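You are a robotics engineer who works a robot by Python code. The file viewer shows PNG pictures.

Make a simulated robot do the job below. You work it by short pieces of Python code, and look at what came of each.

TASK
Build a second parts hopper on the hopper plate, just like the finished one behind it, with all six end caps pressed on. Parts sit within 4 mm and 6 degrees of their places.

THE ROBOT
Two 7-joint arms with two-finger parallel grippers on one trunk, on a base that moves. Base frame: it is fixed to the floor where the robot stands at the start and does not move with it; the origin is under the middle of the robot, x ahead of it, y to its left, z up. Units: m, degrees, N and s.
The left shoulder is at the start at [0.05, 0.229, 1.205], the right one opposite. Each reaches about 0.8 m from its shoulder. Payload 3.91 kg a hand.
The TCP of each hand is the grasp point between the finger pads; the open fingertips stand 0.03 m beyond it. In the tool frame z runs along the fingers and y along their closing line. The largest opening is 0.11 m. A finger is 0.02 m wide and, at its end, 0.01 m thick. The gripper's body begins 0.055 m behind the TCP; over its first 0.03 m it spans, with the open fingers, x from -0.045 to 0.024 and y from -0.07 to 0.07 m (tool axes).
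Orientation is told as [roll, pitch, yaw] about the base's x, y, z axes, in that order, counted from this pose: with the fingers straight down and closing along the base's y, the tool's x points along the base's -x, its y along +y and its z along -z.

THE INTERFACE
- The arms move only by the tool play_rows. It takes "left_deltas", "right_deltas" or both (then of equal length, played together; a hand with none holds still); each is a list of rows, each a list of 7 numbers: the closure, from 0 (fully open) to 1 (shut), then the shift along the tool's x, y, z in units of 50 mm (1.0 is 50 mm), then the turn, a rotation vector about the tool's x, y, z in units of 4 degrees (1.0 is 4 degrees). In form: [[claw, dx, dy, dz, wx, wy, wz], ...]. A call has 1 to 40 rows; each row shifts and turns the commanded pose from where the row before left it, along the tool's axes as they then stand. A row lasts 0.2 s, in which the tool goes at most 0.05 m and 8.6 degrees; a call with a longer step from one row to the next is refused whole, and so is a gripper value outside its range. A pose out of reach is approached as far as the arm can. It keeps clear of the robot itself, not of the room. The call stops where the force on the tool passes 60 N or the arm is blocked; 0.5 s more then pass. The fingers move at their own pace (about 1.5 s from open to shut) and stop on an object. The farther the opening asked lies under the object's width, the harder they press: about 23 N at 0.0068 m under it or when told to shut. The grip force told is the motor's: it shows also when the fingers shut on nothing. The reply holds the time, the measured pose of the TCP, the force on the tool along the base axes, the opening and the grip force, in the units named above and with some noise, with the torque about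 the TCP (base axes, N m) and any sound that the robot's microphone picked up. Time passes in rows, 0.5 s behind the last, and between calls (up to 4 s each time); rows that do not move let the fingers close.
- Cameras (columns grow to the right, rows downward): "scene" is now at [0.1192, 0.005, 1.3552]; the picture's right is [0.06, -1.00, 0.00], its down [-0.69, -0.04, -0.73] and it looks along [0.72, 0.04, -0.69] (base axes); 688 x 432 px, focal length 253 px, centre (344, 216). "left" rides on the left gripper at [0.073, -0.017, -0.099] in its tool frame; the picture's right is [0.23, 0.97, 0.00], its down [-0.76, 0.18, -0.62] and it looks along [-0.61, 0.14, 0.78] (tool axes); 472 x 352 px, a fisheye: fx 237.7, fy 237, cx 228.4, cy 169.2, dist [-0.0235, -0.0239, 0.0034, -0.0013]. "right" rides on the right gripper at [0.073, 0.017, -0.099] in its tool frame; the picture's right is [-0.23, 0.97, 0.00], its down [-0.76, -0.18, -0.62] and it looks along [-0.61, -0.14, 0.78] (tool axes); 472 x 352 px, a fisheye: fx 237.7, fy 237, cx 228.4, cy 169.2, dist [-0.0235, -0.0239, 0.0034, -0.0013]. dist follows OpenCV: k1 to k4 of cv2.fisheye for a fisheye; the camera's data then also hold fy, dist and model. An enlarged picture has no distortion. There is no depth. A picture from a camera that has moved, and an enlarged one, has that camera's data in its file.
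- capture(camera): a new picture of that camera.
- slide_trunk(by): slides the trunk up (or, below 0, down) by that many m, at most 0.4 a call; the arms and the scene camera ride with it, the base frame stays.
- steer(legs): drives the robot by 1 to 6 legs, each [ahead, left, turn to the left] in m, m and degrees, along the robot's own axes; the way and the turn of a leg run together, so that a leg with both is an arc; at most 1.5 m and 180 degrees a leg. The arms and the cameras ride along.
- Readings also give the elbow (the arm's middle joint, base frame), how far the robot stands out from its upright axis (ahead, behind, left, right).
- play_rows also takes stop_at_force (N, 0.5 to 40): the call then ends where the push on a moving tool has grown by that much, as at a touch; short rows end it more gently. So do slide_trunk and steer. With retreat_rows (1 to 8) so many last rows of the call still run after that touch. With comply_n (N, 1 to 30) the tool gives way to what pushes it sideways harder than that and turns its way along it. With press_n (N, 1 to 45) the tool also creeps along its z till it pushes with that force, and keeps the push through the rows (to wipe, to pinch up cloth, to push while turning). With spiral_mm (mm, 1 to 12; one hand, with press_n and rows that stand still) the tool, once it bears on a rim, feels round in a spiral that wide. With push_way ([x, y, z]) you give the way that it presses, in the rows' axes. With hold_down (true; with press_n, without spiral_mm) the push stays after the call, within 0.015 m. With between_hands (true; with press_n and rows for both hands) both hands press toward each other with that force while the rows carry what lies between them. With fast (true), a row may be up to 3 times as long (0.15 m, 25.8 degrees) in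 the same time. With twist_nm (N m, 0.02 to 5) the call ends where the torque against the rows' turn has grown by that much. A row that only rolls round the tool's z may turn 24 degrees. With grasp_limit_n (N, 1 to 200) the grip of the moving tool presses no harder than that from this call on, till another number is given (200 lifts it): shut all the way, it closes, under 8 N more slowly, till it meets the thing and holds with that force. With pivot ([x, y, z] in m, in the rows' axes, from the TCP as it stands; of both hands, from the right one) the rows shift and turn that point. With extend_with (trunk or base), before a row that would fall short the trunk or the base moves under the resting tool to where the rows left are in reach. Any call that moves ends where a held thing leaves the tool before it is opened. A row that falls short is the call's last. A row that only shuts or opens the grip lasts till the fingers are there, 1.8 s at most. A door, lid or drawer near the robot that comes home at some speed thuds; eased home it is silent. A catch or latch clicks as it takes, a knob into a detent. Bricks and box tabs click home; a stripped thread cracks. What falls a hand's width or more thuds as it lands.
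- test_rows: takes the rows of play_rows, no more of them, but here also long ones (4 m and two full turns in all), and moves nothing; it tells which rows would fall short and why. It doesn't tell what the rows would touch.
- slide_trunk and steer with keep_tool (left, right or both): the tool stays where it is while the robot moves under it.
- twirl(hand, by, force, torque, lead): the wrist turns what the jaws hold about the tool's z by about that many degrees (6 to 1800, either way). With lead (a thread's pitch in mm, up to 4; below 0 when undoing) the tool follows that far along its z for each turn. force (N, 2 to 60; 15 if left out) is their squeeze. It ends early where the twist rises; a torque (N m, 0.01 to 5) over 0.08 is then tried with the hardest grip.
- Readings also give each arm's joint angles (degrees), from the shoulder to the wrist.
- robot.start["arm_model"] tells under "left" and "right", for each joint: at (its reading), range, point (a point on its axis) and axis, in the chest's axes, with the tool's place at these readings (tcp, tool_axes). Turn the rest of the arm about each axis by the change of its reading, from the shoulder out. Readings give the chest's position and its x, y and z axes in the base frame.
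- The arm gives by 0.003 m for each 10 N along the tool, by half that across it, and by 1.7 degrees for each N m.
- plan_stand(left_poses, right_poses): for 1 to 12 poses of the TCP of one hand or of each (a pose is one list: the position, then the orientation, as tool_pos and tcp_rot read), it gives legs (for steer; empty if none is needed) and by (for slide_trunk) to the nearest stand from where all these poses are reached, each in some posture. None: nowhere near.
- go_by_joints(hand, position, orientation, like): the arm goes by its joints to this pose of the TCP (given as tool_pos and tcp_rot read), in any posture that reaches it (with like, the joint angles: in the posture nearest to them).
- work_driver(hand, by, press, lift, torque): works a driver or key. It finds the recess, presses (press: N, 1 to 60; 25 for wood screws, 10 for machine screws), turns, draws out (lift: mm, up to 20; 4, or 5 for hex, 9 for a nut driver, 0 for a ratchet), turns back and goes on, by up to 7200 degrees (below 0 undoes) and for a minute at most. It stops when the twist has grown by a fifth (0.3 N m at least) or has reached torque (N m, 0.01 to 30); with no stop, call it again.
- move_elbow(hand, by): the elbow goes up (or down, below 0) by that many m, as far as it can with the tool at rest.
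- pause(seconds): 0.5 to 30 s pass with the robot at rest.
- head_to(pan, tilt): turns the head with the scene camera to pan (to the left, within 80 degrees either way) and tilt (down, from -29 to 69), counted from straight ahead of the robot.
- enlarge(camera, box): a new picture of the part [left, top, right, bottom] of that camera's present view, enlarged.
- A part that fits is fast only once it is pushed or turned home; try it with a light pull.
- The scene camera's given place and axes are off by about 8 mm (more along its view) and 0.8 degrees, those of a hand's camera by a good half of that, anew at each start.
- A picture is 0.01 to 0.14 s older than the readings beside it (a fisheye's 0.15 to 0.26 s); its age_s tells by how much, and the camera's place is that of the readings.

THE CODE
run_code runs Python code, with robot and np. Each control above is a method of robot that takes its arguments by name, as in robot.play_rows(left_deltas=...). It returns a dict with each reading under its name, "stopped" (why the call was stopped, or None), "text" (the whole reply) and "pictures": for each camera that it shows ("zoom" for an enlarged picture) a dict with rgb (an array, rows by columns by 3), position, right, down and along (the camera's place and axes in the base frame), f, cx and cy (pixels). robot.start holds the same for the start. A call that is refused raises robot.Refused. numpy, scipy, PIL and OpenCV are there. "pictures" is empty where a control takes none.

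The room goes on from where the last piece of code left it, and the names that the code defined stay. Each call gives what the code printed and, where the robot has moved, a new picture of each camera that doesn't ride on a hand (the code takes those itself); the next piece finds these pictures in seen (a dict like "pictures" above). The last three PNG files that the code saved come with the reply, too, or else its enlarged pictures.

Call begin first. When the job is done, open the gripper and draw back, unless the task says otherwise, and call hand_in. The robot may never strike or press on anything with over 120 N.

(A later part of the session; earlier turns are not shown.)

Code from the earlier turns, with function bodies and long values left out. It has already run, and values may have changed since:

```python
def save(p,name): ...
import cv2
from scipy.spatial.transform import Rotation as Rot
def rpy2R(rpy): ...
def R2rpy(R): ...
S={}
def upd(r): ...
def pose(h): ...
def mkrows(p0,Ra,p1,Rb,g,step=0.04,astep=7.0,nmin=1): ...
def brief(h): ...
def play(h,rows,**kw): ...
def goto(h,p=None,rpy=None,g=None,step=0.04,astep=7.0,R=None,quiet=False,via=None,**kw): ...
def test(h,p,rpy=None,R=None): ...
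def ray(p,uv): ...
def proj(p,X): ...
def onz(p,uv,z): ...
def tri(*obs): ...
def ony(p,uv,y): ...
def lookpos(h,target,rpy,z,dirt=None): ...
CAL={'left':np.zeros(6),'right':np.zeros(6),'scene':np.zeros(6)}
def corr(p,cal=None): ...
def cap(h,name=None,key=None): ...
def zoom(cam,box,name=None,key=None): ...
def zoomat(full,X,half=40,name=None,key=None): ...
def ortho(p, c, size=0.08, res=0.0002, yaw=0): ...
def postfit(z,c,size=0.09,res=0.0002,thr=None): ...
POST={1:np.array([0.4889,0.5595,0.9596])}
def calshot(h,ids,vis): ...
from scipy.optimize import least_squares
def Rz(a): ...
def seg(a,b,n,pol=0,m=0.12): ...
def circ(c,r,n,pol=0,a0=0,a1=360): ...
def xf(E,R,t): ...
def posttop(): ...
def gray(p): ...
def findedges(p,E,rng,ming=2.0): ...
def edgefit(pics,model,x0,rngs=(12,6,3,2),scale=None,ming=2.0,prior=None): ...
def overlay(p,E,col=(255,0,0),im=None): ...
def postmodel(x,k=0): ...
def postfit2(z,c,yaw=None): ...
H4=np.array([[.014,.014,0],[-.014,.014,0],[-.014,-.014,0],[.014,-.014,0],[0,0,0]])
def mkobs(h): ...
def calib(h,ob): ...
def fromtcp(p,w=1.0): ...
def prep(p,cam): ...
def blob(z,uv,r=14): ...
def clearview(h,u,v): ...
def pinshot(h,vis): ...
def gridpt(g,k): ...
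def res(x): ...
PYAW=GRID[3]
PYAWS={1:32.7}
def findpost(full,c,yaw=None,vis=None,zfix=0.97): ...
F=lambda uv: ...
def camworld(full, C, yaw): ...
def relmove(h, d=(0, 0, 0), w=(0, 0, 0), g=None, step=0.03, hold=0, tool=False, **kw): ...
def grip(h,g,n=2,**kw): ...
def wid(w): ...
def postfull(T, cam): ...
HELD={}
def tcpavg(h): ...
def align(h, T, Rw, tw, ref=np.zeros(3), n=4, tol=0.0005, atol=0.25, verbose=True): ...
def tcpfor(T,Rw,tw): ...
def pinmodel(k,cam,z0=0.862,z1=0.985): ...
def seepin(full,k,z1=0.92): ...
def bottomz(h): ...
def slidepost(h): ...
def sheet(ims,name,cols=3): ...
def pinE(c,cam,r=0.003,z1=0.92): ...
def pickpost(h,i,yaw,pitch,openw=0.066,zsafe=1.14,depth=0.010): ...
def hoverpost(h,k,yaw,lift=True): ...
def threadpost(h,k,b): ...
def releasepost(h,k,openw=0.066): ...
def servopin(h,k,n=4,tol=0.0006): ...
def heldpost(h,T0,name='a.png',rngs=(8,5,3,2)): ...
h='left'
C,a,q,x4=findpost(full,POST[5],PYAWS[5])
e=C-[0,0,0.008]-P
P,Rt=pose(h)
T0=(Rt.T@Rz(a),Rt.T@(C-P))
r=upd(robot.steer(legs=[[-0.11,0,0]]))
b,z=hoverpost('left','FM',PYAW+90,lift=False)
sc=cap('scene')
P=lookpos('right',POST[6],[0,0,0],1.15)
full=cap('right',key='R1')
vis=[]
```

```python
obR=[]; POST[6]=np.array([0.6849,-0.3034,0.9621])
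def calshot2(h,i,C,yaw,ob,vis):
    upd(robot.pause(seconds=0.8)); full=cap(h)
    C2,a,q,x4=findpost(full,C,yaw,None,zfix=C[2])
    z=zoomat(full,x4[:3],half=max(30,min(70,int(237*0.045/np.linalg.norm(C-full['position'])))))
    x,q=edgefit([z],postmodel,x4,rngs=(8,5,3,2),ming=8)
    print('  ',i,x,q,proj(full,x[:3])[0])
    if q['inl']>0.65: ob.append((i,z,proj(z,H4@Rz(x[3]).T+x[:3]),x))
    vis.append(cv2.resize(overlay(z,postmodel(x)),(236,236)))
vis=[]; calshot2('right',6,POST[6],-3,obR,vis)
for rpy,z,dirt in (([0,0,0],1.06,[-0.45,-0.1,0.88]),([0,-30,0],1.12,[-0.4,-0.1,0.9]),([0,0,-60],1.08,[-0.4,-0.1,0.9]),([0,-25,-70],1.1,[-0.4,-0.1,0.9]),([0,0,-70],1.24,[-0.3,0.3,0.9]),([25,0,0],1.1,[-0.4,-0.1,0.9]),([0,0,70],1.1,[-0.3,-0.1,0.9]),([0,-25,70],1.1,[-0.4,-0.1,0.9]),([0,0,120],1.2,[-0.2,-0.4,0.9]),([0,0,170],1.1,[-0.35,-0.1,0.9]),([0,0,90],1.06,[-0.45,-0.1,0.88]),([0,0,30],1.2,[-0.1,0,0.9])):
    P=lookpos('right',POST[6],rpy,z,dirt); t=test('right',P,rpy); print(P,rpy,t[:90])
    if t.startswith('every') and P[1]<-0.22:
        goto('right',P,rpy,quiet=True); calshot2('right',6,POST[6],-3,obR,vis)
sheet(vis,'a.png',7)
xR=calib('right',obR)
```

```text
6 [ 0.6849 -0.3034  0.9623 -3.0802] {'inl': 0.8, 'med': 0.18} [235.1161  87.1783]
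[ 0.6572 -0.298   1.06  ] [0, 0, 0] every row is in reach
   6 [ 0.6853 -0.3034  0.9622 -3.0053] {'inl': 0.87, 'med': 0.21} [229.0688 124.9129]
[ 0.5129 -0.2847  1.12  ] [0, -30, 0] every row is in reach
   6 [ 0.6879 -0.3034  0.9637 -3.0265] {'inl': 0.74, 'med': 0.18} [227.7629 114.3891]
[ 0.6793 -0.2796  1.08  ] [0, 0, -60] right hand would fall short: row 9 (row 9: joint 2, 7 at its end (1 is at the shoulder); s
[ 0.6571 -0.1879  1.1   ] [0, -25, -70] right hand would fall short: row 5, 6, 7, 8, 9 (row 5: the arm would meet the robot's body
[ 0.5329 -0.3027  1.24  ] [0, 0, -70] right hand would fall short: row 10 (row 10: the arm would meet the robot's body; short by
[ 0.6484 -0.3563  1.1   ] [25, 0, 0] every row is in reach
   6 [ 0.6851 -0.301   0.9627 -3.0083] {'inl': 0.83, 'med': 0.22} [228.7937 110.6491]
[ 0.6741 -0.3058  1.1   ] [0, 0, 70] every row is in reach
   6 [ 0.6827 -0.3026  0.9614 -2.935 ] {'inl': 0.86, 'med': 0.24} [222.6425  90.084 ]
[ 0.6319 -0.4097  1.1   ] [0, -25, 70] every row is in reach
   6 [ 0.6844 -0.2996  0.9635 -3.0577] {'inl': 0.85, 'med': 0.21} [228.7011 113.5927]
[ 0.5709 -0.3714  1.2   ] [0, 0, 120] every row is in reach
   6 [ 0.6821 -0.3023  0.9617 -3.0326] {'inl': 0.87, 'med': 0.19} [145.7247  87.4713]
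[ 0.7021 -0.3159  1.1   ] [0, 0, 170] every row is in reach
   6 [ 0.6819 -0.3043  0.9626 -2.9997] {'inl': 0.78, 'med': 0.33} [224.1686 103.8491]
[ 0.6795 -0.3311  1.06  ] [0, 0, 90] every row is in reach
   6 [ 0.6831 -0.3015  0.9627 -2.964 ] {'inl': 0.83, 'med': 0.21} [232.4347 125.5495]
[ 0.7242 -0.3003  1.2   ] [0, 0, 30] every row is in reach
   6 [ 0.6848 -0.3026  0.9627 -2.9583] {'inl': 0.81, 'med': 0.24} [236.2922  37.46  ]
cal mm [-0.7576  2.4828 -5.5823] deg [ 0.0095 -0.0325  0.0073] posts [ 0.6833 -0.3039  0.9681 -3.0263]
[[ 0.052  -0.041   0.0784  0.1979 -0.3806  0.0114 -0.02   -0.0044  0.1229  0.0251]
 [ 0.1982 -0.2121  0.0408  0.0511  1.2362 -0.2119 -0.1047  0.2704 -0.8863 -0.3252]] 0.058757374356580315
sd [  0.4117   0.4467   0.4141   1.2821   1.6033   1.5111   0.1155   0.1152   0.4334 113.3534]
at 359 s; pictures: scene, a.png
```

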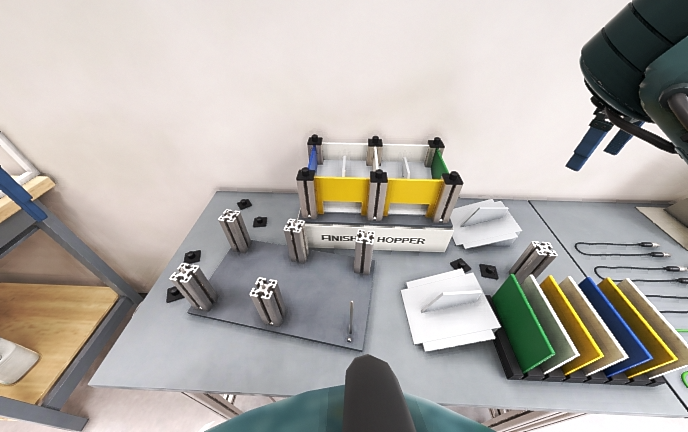

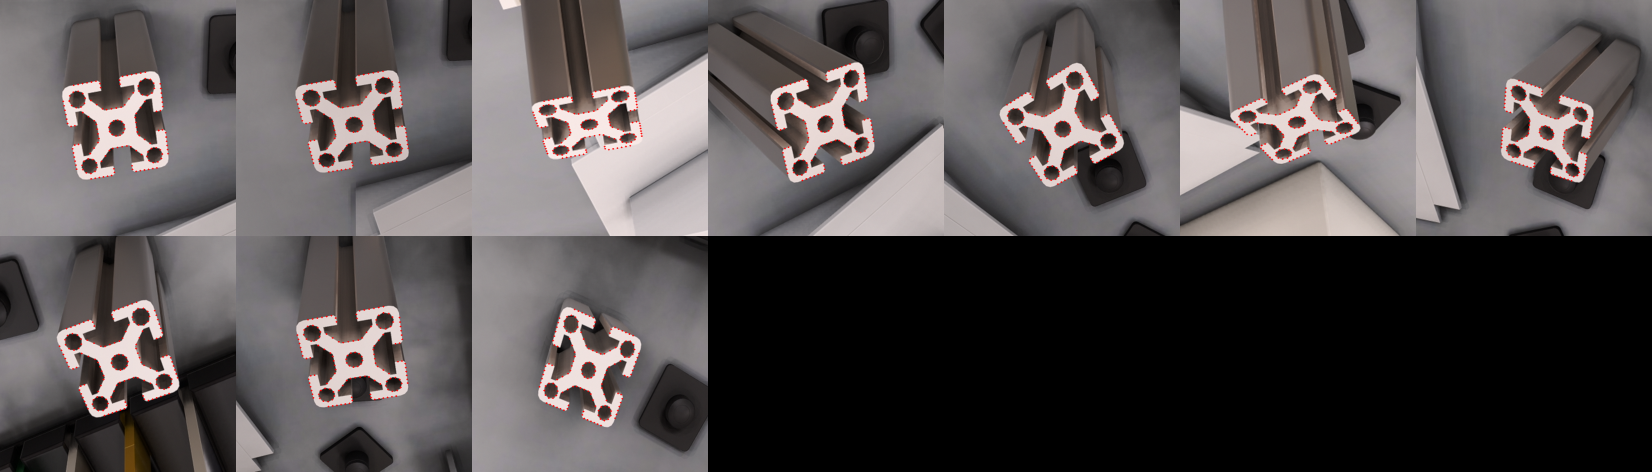

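```python
def res(x):
    r=[]
    for i,p,uv,_ in obR:
        q=corr(p,x[:6]); X=H4@Rz(x[9]).T+x[6:9]
        e=(proj(q,X)-uv)*np.linalg.norm(X[4]-q['position'])/p['f']*1000
        r.append(e[4]); r.append(3*(e[:4]-e[4]).ravel())
    r.append([(x[8]-0.970)*3000])
    return np.concatenate(r)
s=least_squares(res,xR,x_scale='jac'); print(s.x[:3]*1000,np.degrees(s.x[3:6]),s.x[6:],s.fun[:-1].reshape(-1,10)[:,:2].T)
CAL['right']=s.x[:6]; POST[6]=np.r_[s.x[6:8],0.97]; PYAWS[6]=s.x[9]
RV=[]
for tgt,rpy,z in (([0.53,-0.32,0.95],[0,0,0],1.2),([0.53,-0.32,0.95],[0,0,90],1.2)):
    P=lookpos('right',tgt,rpy,z); t=test('right',P,rpy); print(P,rpy,t[:90])
    if t.startswith('every'):
        goto('right',P,rpy,quiet=True); upd(robot.pause(seconds=0.8)); full=cap('right')
        z=zoomat(full,tgt,100); RV.append((full,z))
sheet([RV[0][0]['rgb'],RV[0][1]['rgb'],ortho(RV[0][1],[0.53,-0.32,0.975],0.36,0.0006),RV[1][0]['rgb'],RV[1][1]['rgb'],ortho(RV[1][1],[0.53,-0.32,0.975],0.36,0.0006)],'a.png')
```

```text
[-0.6344  3.5263 -7.067 ] [-0.0208 -0.0308 -0.0069] [ 0.6833 -0.3039  0.9699 -3.015 ] [[-0.133  -0.2339  0.1147  0.7803 -0.466   0.1128 -0.0357 -0.0279  0.0709 -0.1142]
 [ 0.0661 -0.2961  0.6264 -0.2905  1.1054  0.3003 -0.2697  0.2701 -0.9741 -0.5423]]
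[ 0.4805 -0.3073  1.2   ] [0, 0, 0] every row is in reach
[ 0.5173 -0.3695  1.2   ] [0, 0, 90] every row is in reach
at 367 s; pictures: scene, a.png
```

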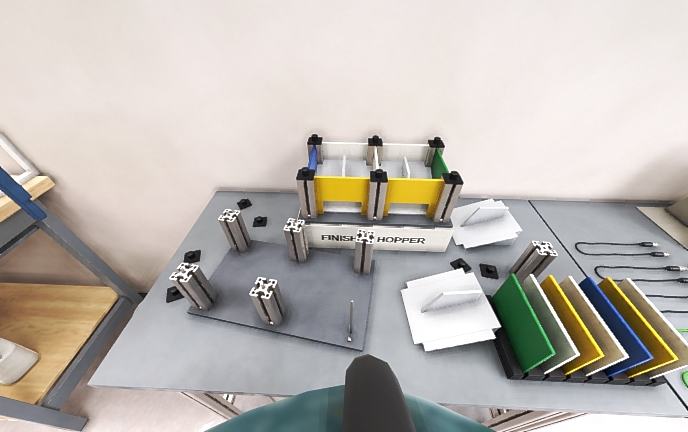

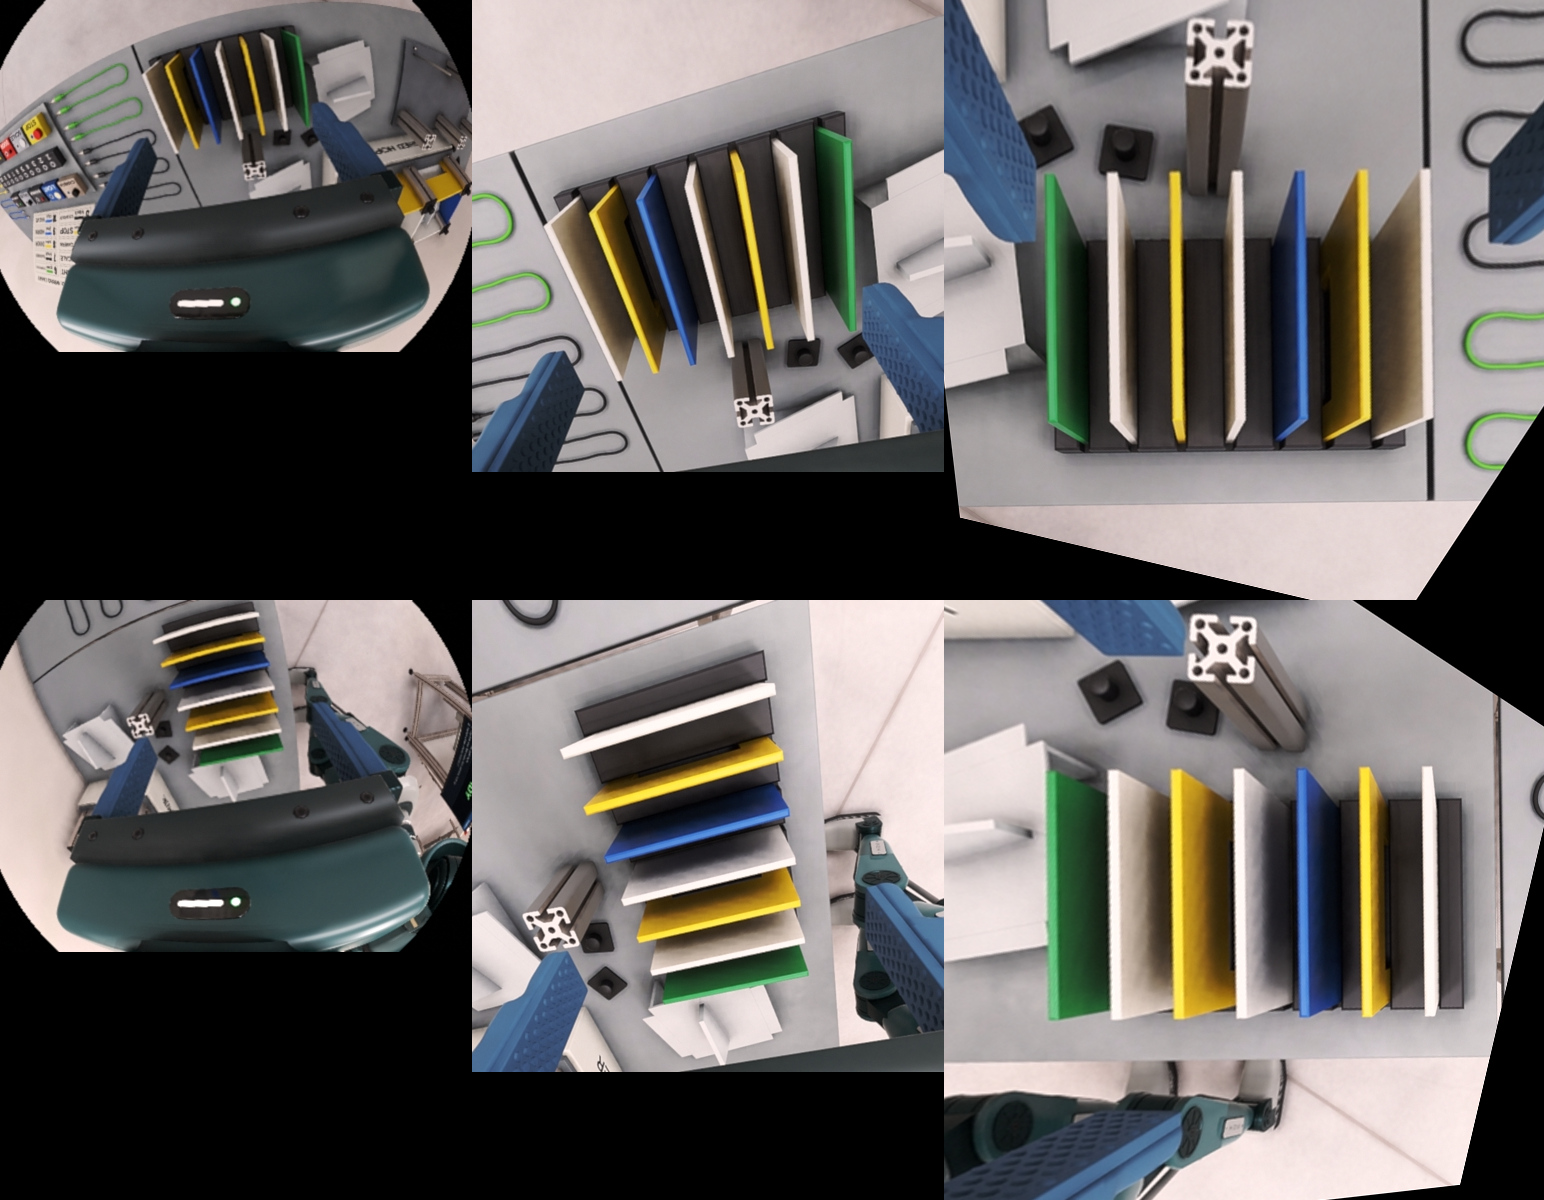

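```python
def heldpost(h,T0,name='a.png',rngs=(8,5,3,2)):
    full=cap(h); P,R=full['tcp']
    Rp=R@T0[0]; tp=P+R@T0[1]
    vb=proj(full,tp+Rp@[-.02,0,-.12])[0][1]
    z=zoom(h,[160,max(0,min(55,vb-12)),300,210])
    mk=lambda x:(Rp@Rot.from_rotvec(x[3:]).as_matrix(),tp+x[:3])
    x,q=edgefit([z],lambda x,k:postfull(mk(x),z['position']),np.zeros(6),rngs=rngs,ming=3)
    Rw,tw=mk(x); T=(R.T@Rw,R.T@(tw-P))
    print('held: top in tool mm',T[1]*1000,'bottom',(T[1]+T[0]@[0,0,-.12])*1000,'rot dev deg',np.degrees(x[3:]),q,'world tilt',np.degrees(Rw[:2,2]))
    if name: sheet([full['rgb'],overlay(z,postfull((Rw,tw),z['position']))],name)
    return T
pickpost('right',6,-3.0,0)
relmove('right',[0,0,1.025-bottomz('right')],step=0.025,hold=2)
HELD['right']=heldpost('right',HELD['right'],'a.png')
zz=pose('right')[0][2]
goto('right',[0.58,-0.15,zz],step=0.03)
b,z=hoverpost('right','FR',PYAW,lift=False); save(z,'b.png')
```

```text
post [ 0.6828 -0.3034  0.97  ] -3.08 {'inl': 0.82, 'med': 0.33} e [  1.3413   0.3907 -59.1159] [-0.0072  0.1049 -0.1645]
  post [ 0.6831 -0.3046  0.97  ] -3.09 {'inl': 0.93, 'med': 0.44} e [  0.6655   0.2544 -59.471 ] [ 0.0214  0.0611 -0.1601]
right t 376.1 p [0.6843, -0.3038, 0.9594] r [0.0, -0.1, -3.0] F [0.5, -0.4, -0.1] T [-0.04, -0.01, -0.04] w 0.0664 gf 0.0 stop None
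right t 377.1 p [0.6842, -0.3041, 0.9597] r [0.0, -0.1, -3.0] F [-0.4, -0.7, 0.4] T [0.01, 0.0, 0.01] w 0.0399 gf 23.3 stop None
right t 379.1 p [0.6842, -0.3025, 0.9891] r [0.0, -0.1, -3.0] F [0.9, 1.1, -1.6] T [0.01, 0.01, 0.02] w 0.0399 gf 22.8 stop None
held: top in tool mm [  0.3155   0.3734 -11.4221] bottom [  0.6898   0.3524 108.5773] rot dev deg [-0.0101  0.0787  0.0185] {'inl': 0.68, 'med': 0.32} world tilt [ 0.0664 -0.0016]
held: top in tool mm [  0.2866   0.3625 -11.3971] bottom [  0.6783   0.0393 108.6018] rot dev deg [-0.1443  0.008  -0.0841] {'inl': 0.69, 'med': 0.22} world tilt [0.1067 0.1671]
right t 383.1 p [0.6089, -0.1912, 1.1338] r [0.0, -0.1, -3.0] F [-0.7, 0.2, -1.9] T [-0.01, -0.03, 0.01] w 0.0399 gf 22.7 stop None
[0.5164 0.1224 1.1116] [ 0.1543 -0.187  -8.1734] right hand would fall short: row 1, 2, 3, 4, 5, 6, 7, 8 (row 1: the arm would meet the robot's body; short by 0.041 m and 1.0 degrees; another posture of the arm reaches the last pose; with extend_with the robot looks for a place from which the rows are in reach)
Traceback (most recent call last):
  File "code49", line 18, in <module>
    b,z=hoverpost('right','FR',PYAW,lift=False); save(z,'b.png')
        ~~~~~~~~~^^^^^^^^^^^^^^^^^^^^^^^^^^^^^^
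  File "code37", line 6, in hoverpost
    P,R=tcpfor(T,Rw,tw); t=test(h,P+[0,0,0.015],R=R); print(P,R2rpy(R),t); assert t.startswith('every')
                                                                                  ~~~~~~~~~~~~^^^^^^^^^
AssertionError
at 383 s; pictures: scene, a.png
```

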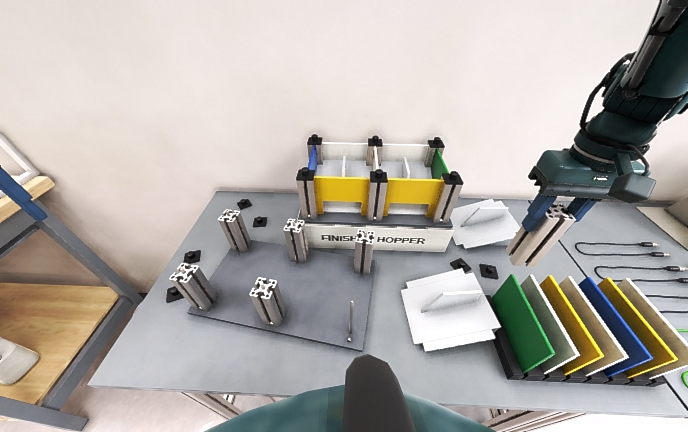

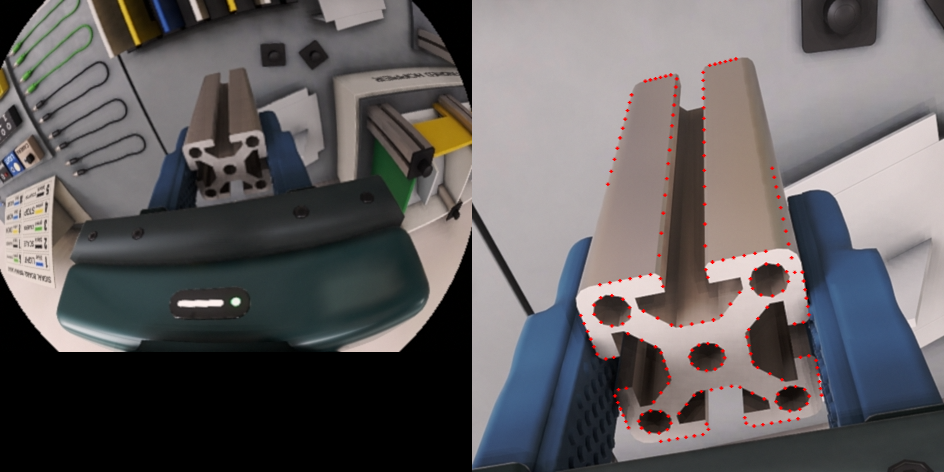

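```python
print(S['right_joint angles'],S['right_elbow'],S['chest position'])
r=upd(robot.move_elbow(hand='right',by=-0.15)); print(r['text'])
print(test('right',[0.5164,0.1224,1.13],[0,0,-8.2]))
```

```text
[138.9, -20.0, 146.0, 105.7, 45.6, 54.6, 135.7] [0.4235, -0.0119, 1.4859] [0.1683, 0.1186, 1.2743]
t: 383.6
left_tool_pos: [0.4499, 0.5489, 1.2201]
left_tcp_rot: [-0.1, 0.0, 59.9]
left_contact_force: [-0.2, -0.4, -0.4]
left_wrist_torque: [0.01, -0.01, 0.01]
left_gripper_width: 0.1103
left_finger_force: 0.1
left_joint angles: [93.5, 96.7, -65.2, 121.0, -74.9, 114.1, -92.5]
left_elbow: [0.1981, 0.6568, 1.2832]
right_tool_pos: [0.6086, -0.1911, 1.1335]
right_tcp_rot: [0.0, -0.1, -3.0]
right_contact_force: [-0.2, 0.3, -1.0]
right_wrist_torque: [-0.02, 0.02, -0.01]
right_gripper_width: 0.0399
right_finger_force: 23.3
right_joint angles: [138.8, -20.0, 146.0, 105.7, 45.6, 54.6, 135.6]
right_elbow: [0.4235, -0.0119, 1.4859]
right hand out of reach, approached as far as the arm can: row 1
trunk travel left (down, up): [-0.495, 0.008]
robot x, y, heading: [0.1678, 0.1192, 0.2]
stands out: [0.489, 0.295, 0.6, 0.366]
chest position: [0.1681, 0.1188, 1.2743]
chest axes: [[1.0, 0.0, -0.0001], [0.0, 1.0, 0.0001], [0.0001, -0.0001, 1.0]]
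head pan, tilt: [3.2, 43.5]
right hand would fall short: row 1, 2, 3, 4, 5, 6, 7, 8 (row 1: the arm would meet the robot's body; short by 0.041 m and 1.0 degrees; another posture of the arm reaches the last pose; with extend_with the robot looks for a place from which the rows are in reach)
at 384 s; pictures: scene
```

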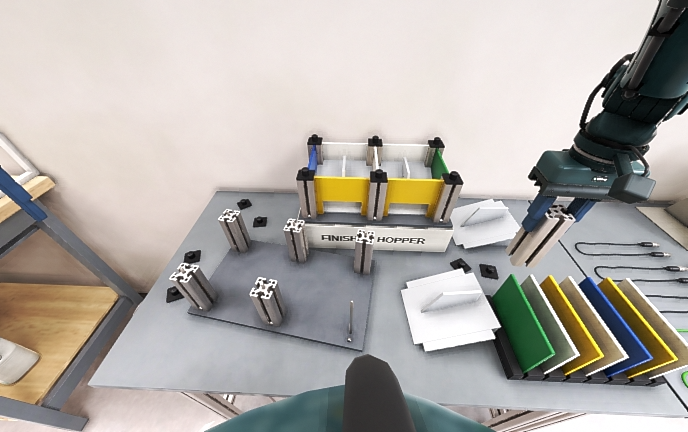

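```python
goto('right',[0.58,-0.32,1.22],step=0.03)
goto('right',[0.55,-0.35,1.28],step=0.03)
print(S['right_joint angles'])
try:
    r=upd(robot.go_by_joints(hand='right',position=[0.55,-0.30,1.28],orientation=[0,0,-3],like=[100,70,-70,105,-80,110,-140])); print(r['text'])
except robot.Refused as e: print('refused',e)
```

```text
right t 385.3 p [0.579, -0.3181, 1.2211] r [0.1, -0.2, -3.0] F [-0.4, -0.1, -1.4] T [0.01, 0.02, -0.02] w 0.0399 gf 23.1 stop None
right t 386.4 p [0.5505, -0.3515, 1.2796] r [0.0, -0.1, -3.0] F [-1.1, -0.7, -2.1] T [0.03, -0.02, 0.01] w 0.0399 gf 23.3 stop None
[147.4, -4.8, 123.1, 91.7, 30.6, 74.9, 122.8]
refused it found no way there; nothing moved
at 386 s; pictures: scene
```

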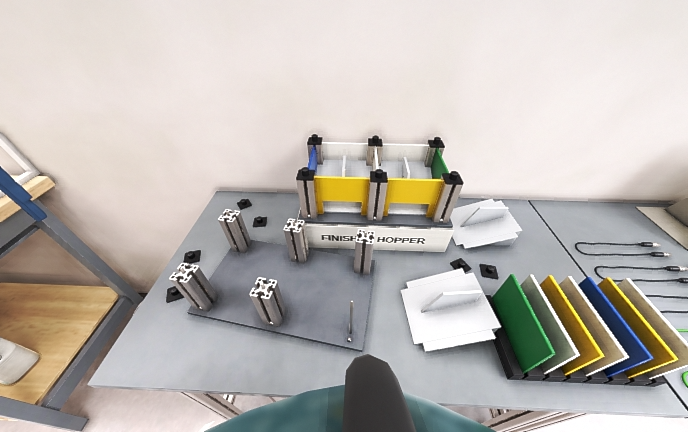

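```python
AM=robot.start['arm_model']
def fk(h,q):
    m=AM[h]; R=np.eye(3); t=np.zeros(3); pts=[]
    for i in range(7):
        a=np.array(m['axis'][i],float); a/=np.linalg.norm(a); p=np.array(m['point'][i])
        pts.append(R@p+t)
        Ri=Rot.from_rotvec(a*np.radians(q[i]-m['at'][i])).as_matrix()
        t=R@(p-Ri@p)+t; R=R@Ri
    c=np.array(S['chest position']); A=np.array(S['chest axes']).T
    return c+A@(R@np.array(m['tcp'])+t), A@R@np.array(m['tool_axes']).T, [c+A@p for p in pts]
print(fk('right',S['right_joint angles'])[:2],S['right_tool_pos'])
def ik(h,P,R,q0,q3=None):
    rg=np.array(AM[h]['range'])
    def f(q):
        p,r,_=fk(h,q); o=[(p-P)*1000,np.degrees(Rot.from_matrix(r@R.T).as_rotvec())*3,(q-q0)*0.001]
        if q3 is not None: o.append([(q[2]-q3)])
        return np.concatenate(o)
    s=least_squares(f,np.clip(q0,rg[:,0]+1,rg[:,1]-1),bounds=(rg[:,0],rg[:,1]))
    return s.x,np.linalg.norm(s.fun[:6])
for P,yaw in (([0.33,-0.68,1.08],0),([0.33,-0.68,1.08],90),([0.33,-0.68,1.08],-60)):
    q=np.array(S['right_joint angles'],float); print(P,yaw)
    for q3 in (120,80,40,0,-40,-80):
        q,e=ik('right',np.array(P),rpy2R([0,0,yaw]),q,q3); print('  ',np.round(q),round(e,1),fk('right',q)[2][3])
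```

```text
(array([ 0.5506, -0.3509,  1.2779]), array([[-0.9987,  0.0508,  0.0017],
       [ 0.0508,  0.9987,  0.0006],
       [-0.0017,  0.0007, -1.    ]])) [0.5505, -0.3515, 1.2796]
[0.33, -0.68, 1.08] 0
   [161.  68. 120.  44. -10.  68. 105.] 0.0 [ 0.2603 -0.4038  1.3664]
   [ 69.  58.  80.  44. 119. 101.  82.] 0.0 [ 0.3561 -0.3841  1.2235]
   [ 62.  75.  43.  14. 164. 101.  99.] 20.0 [ 0.2834 -0.4135  1.2552]
   [ 87.  78.  17.   2. 164.  96. 101.] 22.3 [ 0.2778 -0.4148  1.2896]
   [ 93.  77.   9.   2. 164.  97. 102.] 32.0 [ 0.2818 -0.4135  1.2964]
   [ 98.  77.   2.   2. 164.  98. 102.] 44.0 [ 0.2824 -0.4128  1.3032]
[0.33, -0.68, 1.08] 90
   [161.  68. 120.  44. -10.  68.  15.] 0.0 [ 0.2603 -0.4038  1.3664]
   [ 69.  58.  80.  44. 119. 101.  -8.] 0.0 [ 0.3561 -0.3841  1.2235]
   [ 62.  75.  43.  14. 164. 101.   9.] 20.0 [ 0.2834 -0.4135  1.2552]
   [ 87.  78.  17.   2. 164.  96.  11.] 22.3 [ 0.2778 -0.4148  1.2896]
   [ 93.  77.   9.   2. 164.  97.  12.] 32.0 [ 0.2818 -0.4135  1.2964]
   [ 98.  77.   2.   2. 164.  98.  12.] 44.0 [ 0.2824 -0.4128  1.3032]
[0.33, -0.68, 1.08] -60
   [161.  68. 120.  44. -10.  68. 165.] 0.0 [ 0.2603 -0.4038  1.3664]
   [ 69.  58.  80.  44. 119. 101. 142.] 0.0 [ 0.3561 -0.3841  1.2235]
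   [ 62.  75.  43.  14. 164. 101. 159.] 20.0 [ 0.2834 -0.4135  1.2552]
   [ 87.  78.  17.   2. 164.  96. 161.] 22.3 [ 0.2778 -0.4148  1.2896]
   [ 93.  77.   9.   2. 164.  97. 162.] 32.0 [ 0.2818 -0.4135  1.2964]
   [ 98.  77.   2.   2. 164.  98. 162.] 44.0 [ 0.2824 -0.4128  1.3032]
at 386 s; pictures: none, as the robot has not moved
```

```python
path=[S['right_joint angles'],[125,35,100,60,45,60,110],[110,65,70,25,50,35,80],[110,70,0,20,0,30,0],[110,70,-60,25,-60,40,-70],[100,75,-70,65,-75,85,-110],[100,75,-70,100,-80,108,-140]]
for a,b in zip(path[:-1],path[1:]):
    for t in (0.5,1):
        q=np.array(a)*(1-t)+np.array(b)*t; P,R,pts=fk('right',q); print(np.round(q),P,'fingers',R[:,2],'post end',P+0.11*R[:,2])
r=upd(robot.head_to(pan=-75,tilt=25))
```

```text
[136.  15. 112.  76.  38.  67. 116.] [ 0.5287 -0.5154  1.2351] fingers [ 0.0606 -0.1334 -0.9892] post end [ 0.5354 -0.5301  1.1263]
[125.  35. 100.  60.  45.  60. 110.] [ 0.429  -0.668   1.1945] fingers [-0.061  -0.3483 -0.9354] post end [ 0.4223 -0.7063  1.0916]
[118.  50.  85.  42.  48.  48.  95.] [ 0.3263 -0.7902  1.2499] fingers [-0.281  -0.6816 -0.6756] post end [ 0.2954 -0.8652  1.1756]
[110  65  70  25  50  35  80] [ 0.2629 -0.8608  1.3004] fingers [-0.378  -0.8653 -0.3293] post end [ 0.2213 -0.956   1.2642]
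[110.  68.  35.  22.  25.  32.  40.] [ 0.2458 -0.8352  1.4868] fingers [-0.5049 -0.7885  0.3512] post end [ 0.1902 -0.9219  1.5255]
[110  70   0  20   0  30   0] [ 0.3648 -0.7877  1.5924] fingers [-0.0552 -0.6041  0.795 ] post end [ 0.3587 -0.8542  1.6799]
[110.  70. -30.  22. -30.  35. -35.] [ 0.5334 -0.7093  1.6018] fingers [ 0.563  -0.3157  0.7638] post end [ 0.5953 -0.7441  1.6858]
[110  70 -60  25 -60  40 -70] [ 0.666  -0.674   1.4697] fingers [ 0.9553 -0.2476  0.1615] post end [ 0.7711 -0.7012  1.4875]
[105.  72. -65.  45. -68.  62. -90.] [ 0.7123 -0.5289  1.4023] fingers [ 0.9473  0.1759 -0.2676] post end [ 0.8165 -0.5096  1.3729]
[ 100   75  -70   65  -75   85 -110] [ 0.6804 -0.4198  1.2915] fingers [ 0.5765  0.321  -0.7514] post end [ 0.7438 -0.3845  1.2088]
[ 100.   75.  -70.   82.  -78.   96. -125.] [ 0.6408 -0.3359  1.2761] fingers [ 0.3452  0.2856 -0.894 ] post end [ 0.6787 -0.3045  1.1777]
[ 100   75  -70  100  -80  108 -140] [ 0.5841 -0.2805  1.2572] fingers [ 0.1515  0.1072 -0.9826] post end [ 0.6008 -0.2688  1.1491]
at 388 s; pictures: scene
```

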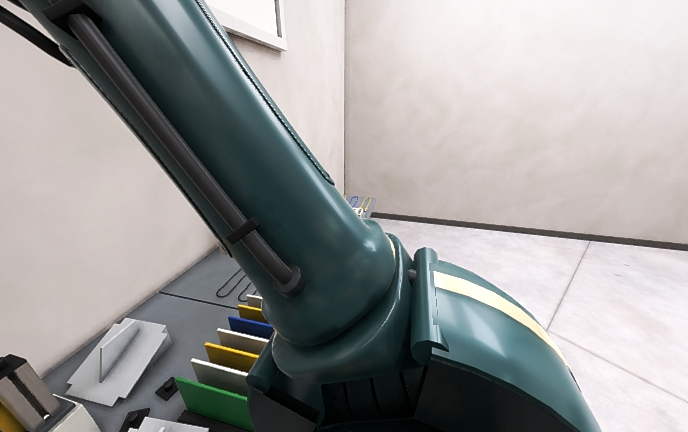

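```python
upd(robot.head_to(pan=0,tilt=43.5))
def gojoint(h,q):
    P,R,_=fk(h,q)
    r=upd(robot.go_by_joints(hand=h,position=[float(v) for v in P],orientation=[float(v) for v in R2rpy(R)],like=[float(v) for v in q]))
    print(np.round(q),S[h+'_joint angles'],S[h+'_tool_pos'],S[h+'_gripper_width'],r['stopped']); return r
for q in ([130,35,100,60,40,55,100],[110,65,70,25,40,25,60],[105,70,20,15,5,15,10],[105,70,-30,15,-35,15,-40],[105,70,-65,30,-70,45,-90],[102,72,-70,65,-78,85,-115],[102,72,-70,100,-80,105,-135]):
    try: r=gojoint('right',np.array(q,float))
    except robot.Refused as e: print(q,'refused',e); break
    if r['stopped']: break
```

```text
[130.  35. 100.  60.  40.  55. 100.] [128.6, 35.2, 98.8, 59.3, 42.4, 56.3, 98.9] [0.4213, -0.6841, 1.2195] 0.0399 None
[110, 65, 70, 25, 40, 25, 60] refused it found no way there; nothing moved
at 392 s; pictures: scene
```

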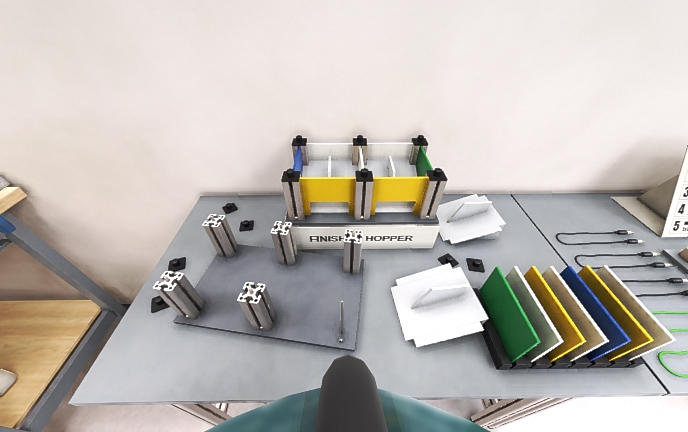

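```python
for q in ([122,48,85,50,38,45,80],[112,60,65,45,32,35,60],[105,65,35,40,18,30,30],[100,68,0,40,0,30,0],[100,68,-35,42,-30,35,-40],[102,70,-65,50,-65,55,-85],[102,72,-70,70,-78,85,-115],[102,72,-70,100,-80,105,-135]):
    try: r=gojoint('right',np.array(q,float))
    except robot.Refused as e: print(q,'refused',e); break
    if r['stopped']: break
```

```text
[122.  48.  85.  50.  38.  45.  80.] [122.6, 48.2, 84.7, 49.4, 37.8, 45.7, 80.0] [0.28, -0.7765, 1.2573] 0.0399 None
[112.  60.  65.  45.  32.  35.  60.] [112.2, 59.3, 66.5, 45.8, 29.8, 34.4, 60.8] [0.1411, -0.8038, 1.363] 0.0399 None
[105.  65.  35.  40.  18.  30.  30.] [105.2, 65.5, 34.0, 39.1, 19.1, 30.7, 29.6] [0.1889, -0.7757, 1.5666] 0.0399 None
[100.  68.   0.  40.   0.  30.   0.] [101.3, 68.1, -1.2, 39.1, -0.4, 30.5, 0.4] [0.3785, -0.6859, 1.6859] 0.0399 None
[100, 68, -35, 42, -30, 35, -40] refused it found no way there; nothing moved
at 399 s; pictures: scene
```

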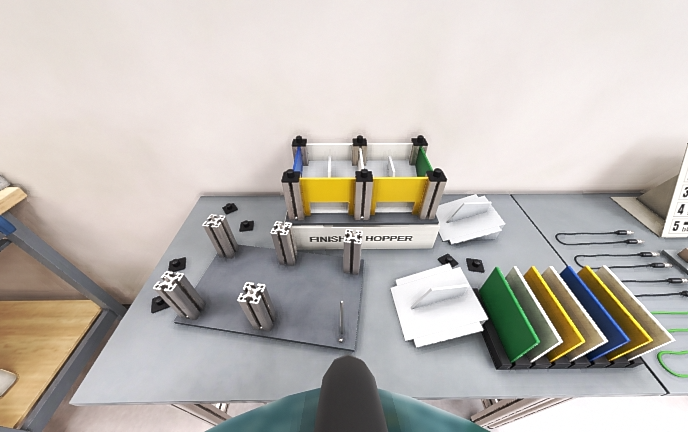

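```python
def jointpath(h,wps,maxstep=20):
    for w in wps:
        w=np.array(w,float); fails=0
        while True:
            q0=np.array(S[h+'_joint angles']); d=abs(w-q0).max()
            if d<4: break
            f=min(1,maxstep/d/(1+fails))
            try: r=gojoint(h,q0+f*(w-q0)); fails=0
            except robot.Refused as e:
                print('refused',np.round(q0+f*(w-q0)),e); fails+=1
                if fails>2: return False
                continue
            if r['stopped']: return False
            if f==1: break
    return True
print(jointpath('right',[[100,68,-35,48,-30,38,-35],[102,70,-65,55,-65,58,-80],[102,72,-70,72,-78,85,-110],[102,72,-70,100,-80,105,-135]]))
```

```text
[101.  68. -20.  44. -17.  35. -20.] [100.6, 67.1, -18.1, 43.4, -20.5, 35.6, -18.1] [0.5186, -0.5842, 1.6983] 0.0399 None
[100.  68. -35.  48. -30.  38. -35.] [99.8, 66.6, -31.8, 46.9, -34.1, 39.4, -33.4] [0.6265, -0.5147, 1.6534] 0.0399 None
[101.  68. -46.  50. -47.  47. -53.] [99.2, 67.9, -43.6, 50.7, -48.9, 47.9, -52.9] [0.6997, -0.4643, 1.5691] 0.0399 None
[101.  69. -59.  54. -61.  55. -73.] [100.0, 69.1, -56.7, 53.8, -62.6, 56.1, -72.1] [0.7416, -0.4432, 1.4583] 0.0399 None
[102.  70. -65.  55. -65.  58. -80.] [106.3, 70.5, -71.7, 55.0, -61.8, 56.8, -80.7] [0.7494, -0.444, 1.415] 0.0399 None
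[ 103.   72.  -71.   67.  -73.   76. -101.] [106.1, 71.8, -74.6, 66.5, -71.1, 75.0, -101.3] [0.7186, -0.3805, 1.3423] 0.0399 None
[ 102.   72.  -70.   72.  -78.   85. -110.] [106.5, 72.4, -76.2, 72.0, -76.0, 83.7, -110.3] [0.6927, -0.3668, 1.312] 0.0399 None
[ 103.   72.  -72.   92.  -79.   99. -128.] [103.2, 72.2, -71.7, 92.0, -78.7, 98.9, -128.1] [0.6304, -0.2788, 1.285] 0.0399 None
[ 102.   72.  -70.  100.  -80.  105. -135.] [103.6, 72.2, -71.8, 99.9, -79.5, 104.7, -135.1] [0.6007, -0.2564, 1.2747] 0.0399 None
True
at 410 s; pictures: scene
```

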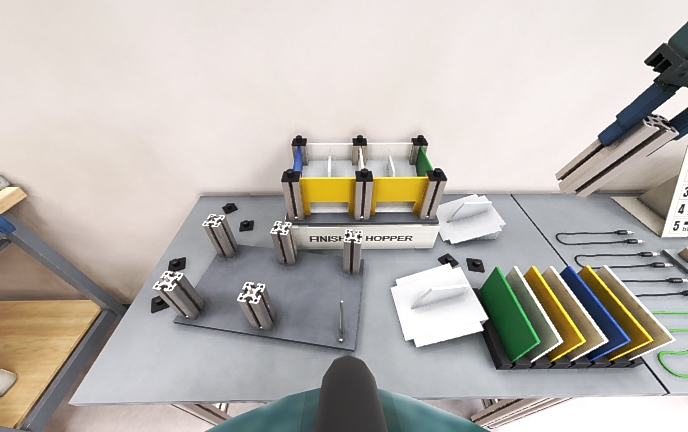

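```python
print(S['right_tcp_rot'])
goto('right',[0.56,-0.1,1.17],[0,0,-8],step=0.03,astep=5); relmove('right',hold=2); print(S['right_joint angles'],S['right_elbow'])
HELD['right']=heldpost('right',HELD['right'],None)
b,z=hoverpost('right','FR',PYAW,lift=False); save(z,'a.png')
if threadpost('right','FR',b): releasepost('right','FR')
```

```text
[10.7, -10.5, -14.7]
right t 412.0 p [0.5604, -0.1014, 1.1685] r [-0.1, -0.5, -8.0] F [-0.5, -0.1, -2.4] T [-0.03, -0.03, 0.02] w 0.0399 gf 23.0 stop None
[94.2, 55.1, -78.2, 117.3, -81.3, 102.3, -108.6] [0.4119, -0.3529, 1.2918]
held: top in tool mm [  0.2668   0.3367 -11.3866] bottom [  0.6293   0.1201 108.6127] rot dev deg [ 0.051  -0.0138 -0.0771] {'inl': 0.69, 'med': 0.26} world tilt [-0.3039  0.2587]
[0.5163 0.1224 1.1116] [ 0.1034 -0.1731 -8.0961] every row is in reach
  err mm [  0.9509  -2.0245 -16.2489] deg [-0.0823 -0.1942 -0.0306]
  err mm [ 0.1197 -0.3488  0.3435] deg [-0.0764 -0.1491 -0.0681]
  e [-0.2102  0.1671] pin dev [-0.3881  0.6069] 2.93 {'inl': 0.82, 'med': 0.12} bottom z 1.0026 tilt [ 0.1491 -0.0763] yaw err 0.07
right t 421.5 p [0.5172, 0.1219, 1.0899] r [0.1, 0.0, -8.1] F [-0.8, -0.8, -1.3] T [0.02, 0.04, 0.01] w 0.0399 gf 23.0 stop None
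   bottom 0.9813
right t 424.5 p [0.5173, 0.1209, 1.0384] r [0.1, 0.0, -8.1] F [-1.4, 0.1, -2.7] T [-0.01, 0.04, 0.01] w 0.0399 gf 23.1 stop None
   bottom 0.9298
right t 427.5 p [0.5163, 0.1227, 0.9869] r [0.1, 0.0, -8.1] F [-0.9, 0.1, -2.2] T [0.02, 0.03, 0.0] w 0.0399 gf 22.9 stop None
   bottom 0.8783
right t 429.8 p [0.5168, 0.1223, 0.9734] r [0.1, 0.0, -8.1] F [-0.3, -0.5, -2.0] T [0.0, 0.0, -0.02] w 0.0399 gf 23.0 stop None
   bottom 0.8648
right t 431.4 p [0.5156, 0.1223, 0.9714] r [0.1, 0.0, -8.1] F [-0.8, -0.3, 2.3] T [-0.16, 0.05, -0.01] w 0.0399 gf 22.2 stop stopped in row 5 (right hand): the force on the tool changed by as much as was asked; the commanded pose now lies on the row's line, as far along as the tool got
   bottom 0.8628
   bottom 0.8628 True
right t 433.8 p [0.5158, 0.1224, 0.9714] r [0.0, 0.0, -8.2] F [-0.3, -0.4, 0.2] T [0.01, -0.01, 0.0] w 0.0658 gf 0.1 stop None
FR (array([0.5164, 0.1232, 0.9815]), np.float64(-8.2590440579147), {'inl': 0.83, 'med': 0.26}, array([ 0.5164,  0.1232,  0.9816, -8.2559])) [0.5161 0.1227 0.995 ]
at 435 s; pictures: scene, a.png, b.png
```

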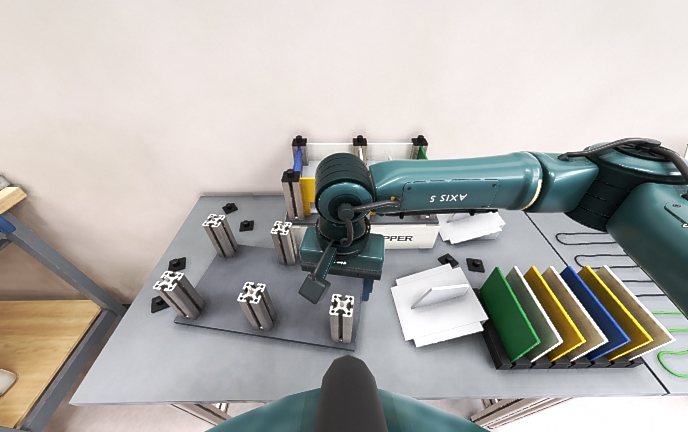

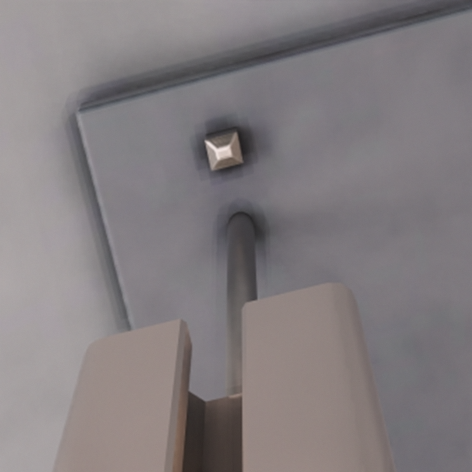

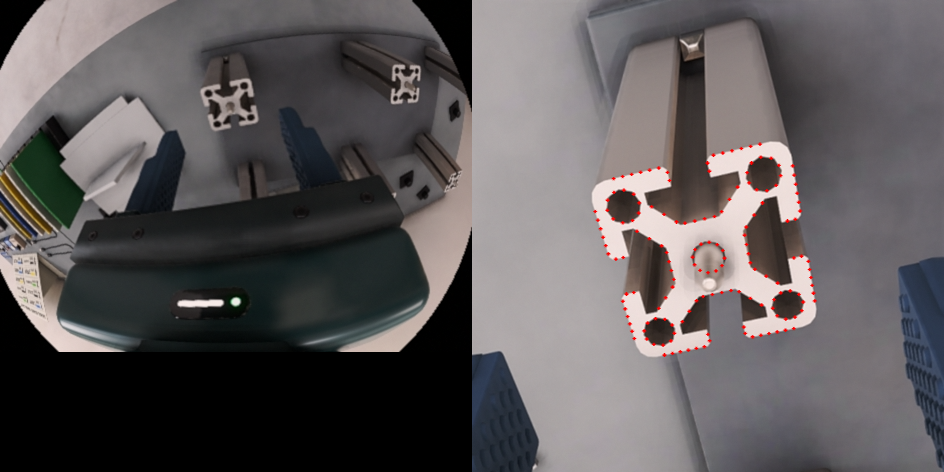

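```python
relmove('right',[0,0,0.10])
CV=[]
for tgt,rpy,z in (([0.56,-0.09,0.9],[0,0,-10],1.15),([0.56,-0.09,0.9],[0,0,-95],1.15),([0.56,-0.09,0.9],[0,0,-180],1.15)):
    P=lookpos('right',tgt,rpy,z); t=test('right',P,rpy); print(P,rpy,t[:90])
    if t.startswith('every'):
        goto('right',P,rpy,quiet=True,g=0); upd(robot.pause(seconds=0.8)); full=cap('right')
        z=zoomat(full,tgt,72); CV.append((full,z)); print(S['right_joint angles'])
sheet([cv2.resize(c[1]['rgb'],None,fx=2,fy=2,interpolation=cv2.INTER_CUBIC) for c in CV[:2]],'a.png')
sheet([cv2.resize(c[1]['rgb'],None,fx=2,fy=2,interpolation=cv2.INTER_CUBIC) for c in CV[2:]],'b.png')
```

```text
[ 0.5134 -0.0689  1.15  ] [0, 0, -10] every row is in reach
[90.8, 53.7, -77.0, 127.4, -81.1, 100.5, -95.6]
[ 0.577  -0.0418  1.15  ] [0, 0, -95] every row is in reach
[92.0, 44.2, -80.5, 112.8, -84.4, 99.3, -15.5]
[ 0.6095 -0.1027  1.15  ] [0, 0, -180] every row is in reach
[95.2, 50.9, -84.2, 106.5, -84.0, 98.7, 56.0]
at 447 s; pictures: scene, a.png, b.png
```

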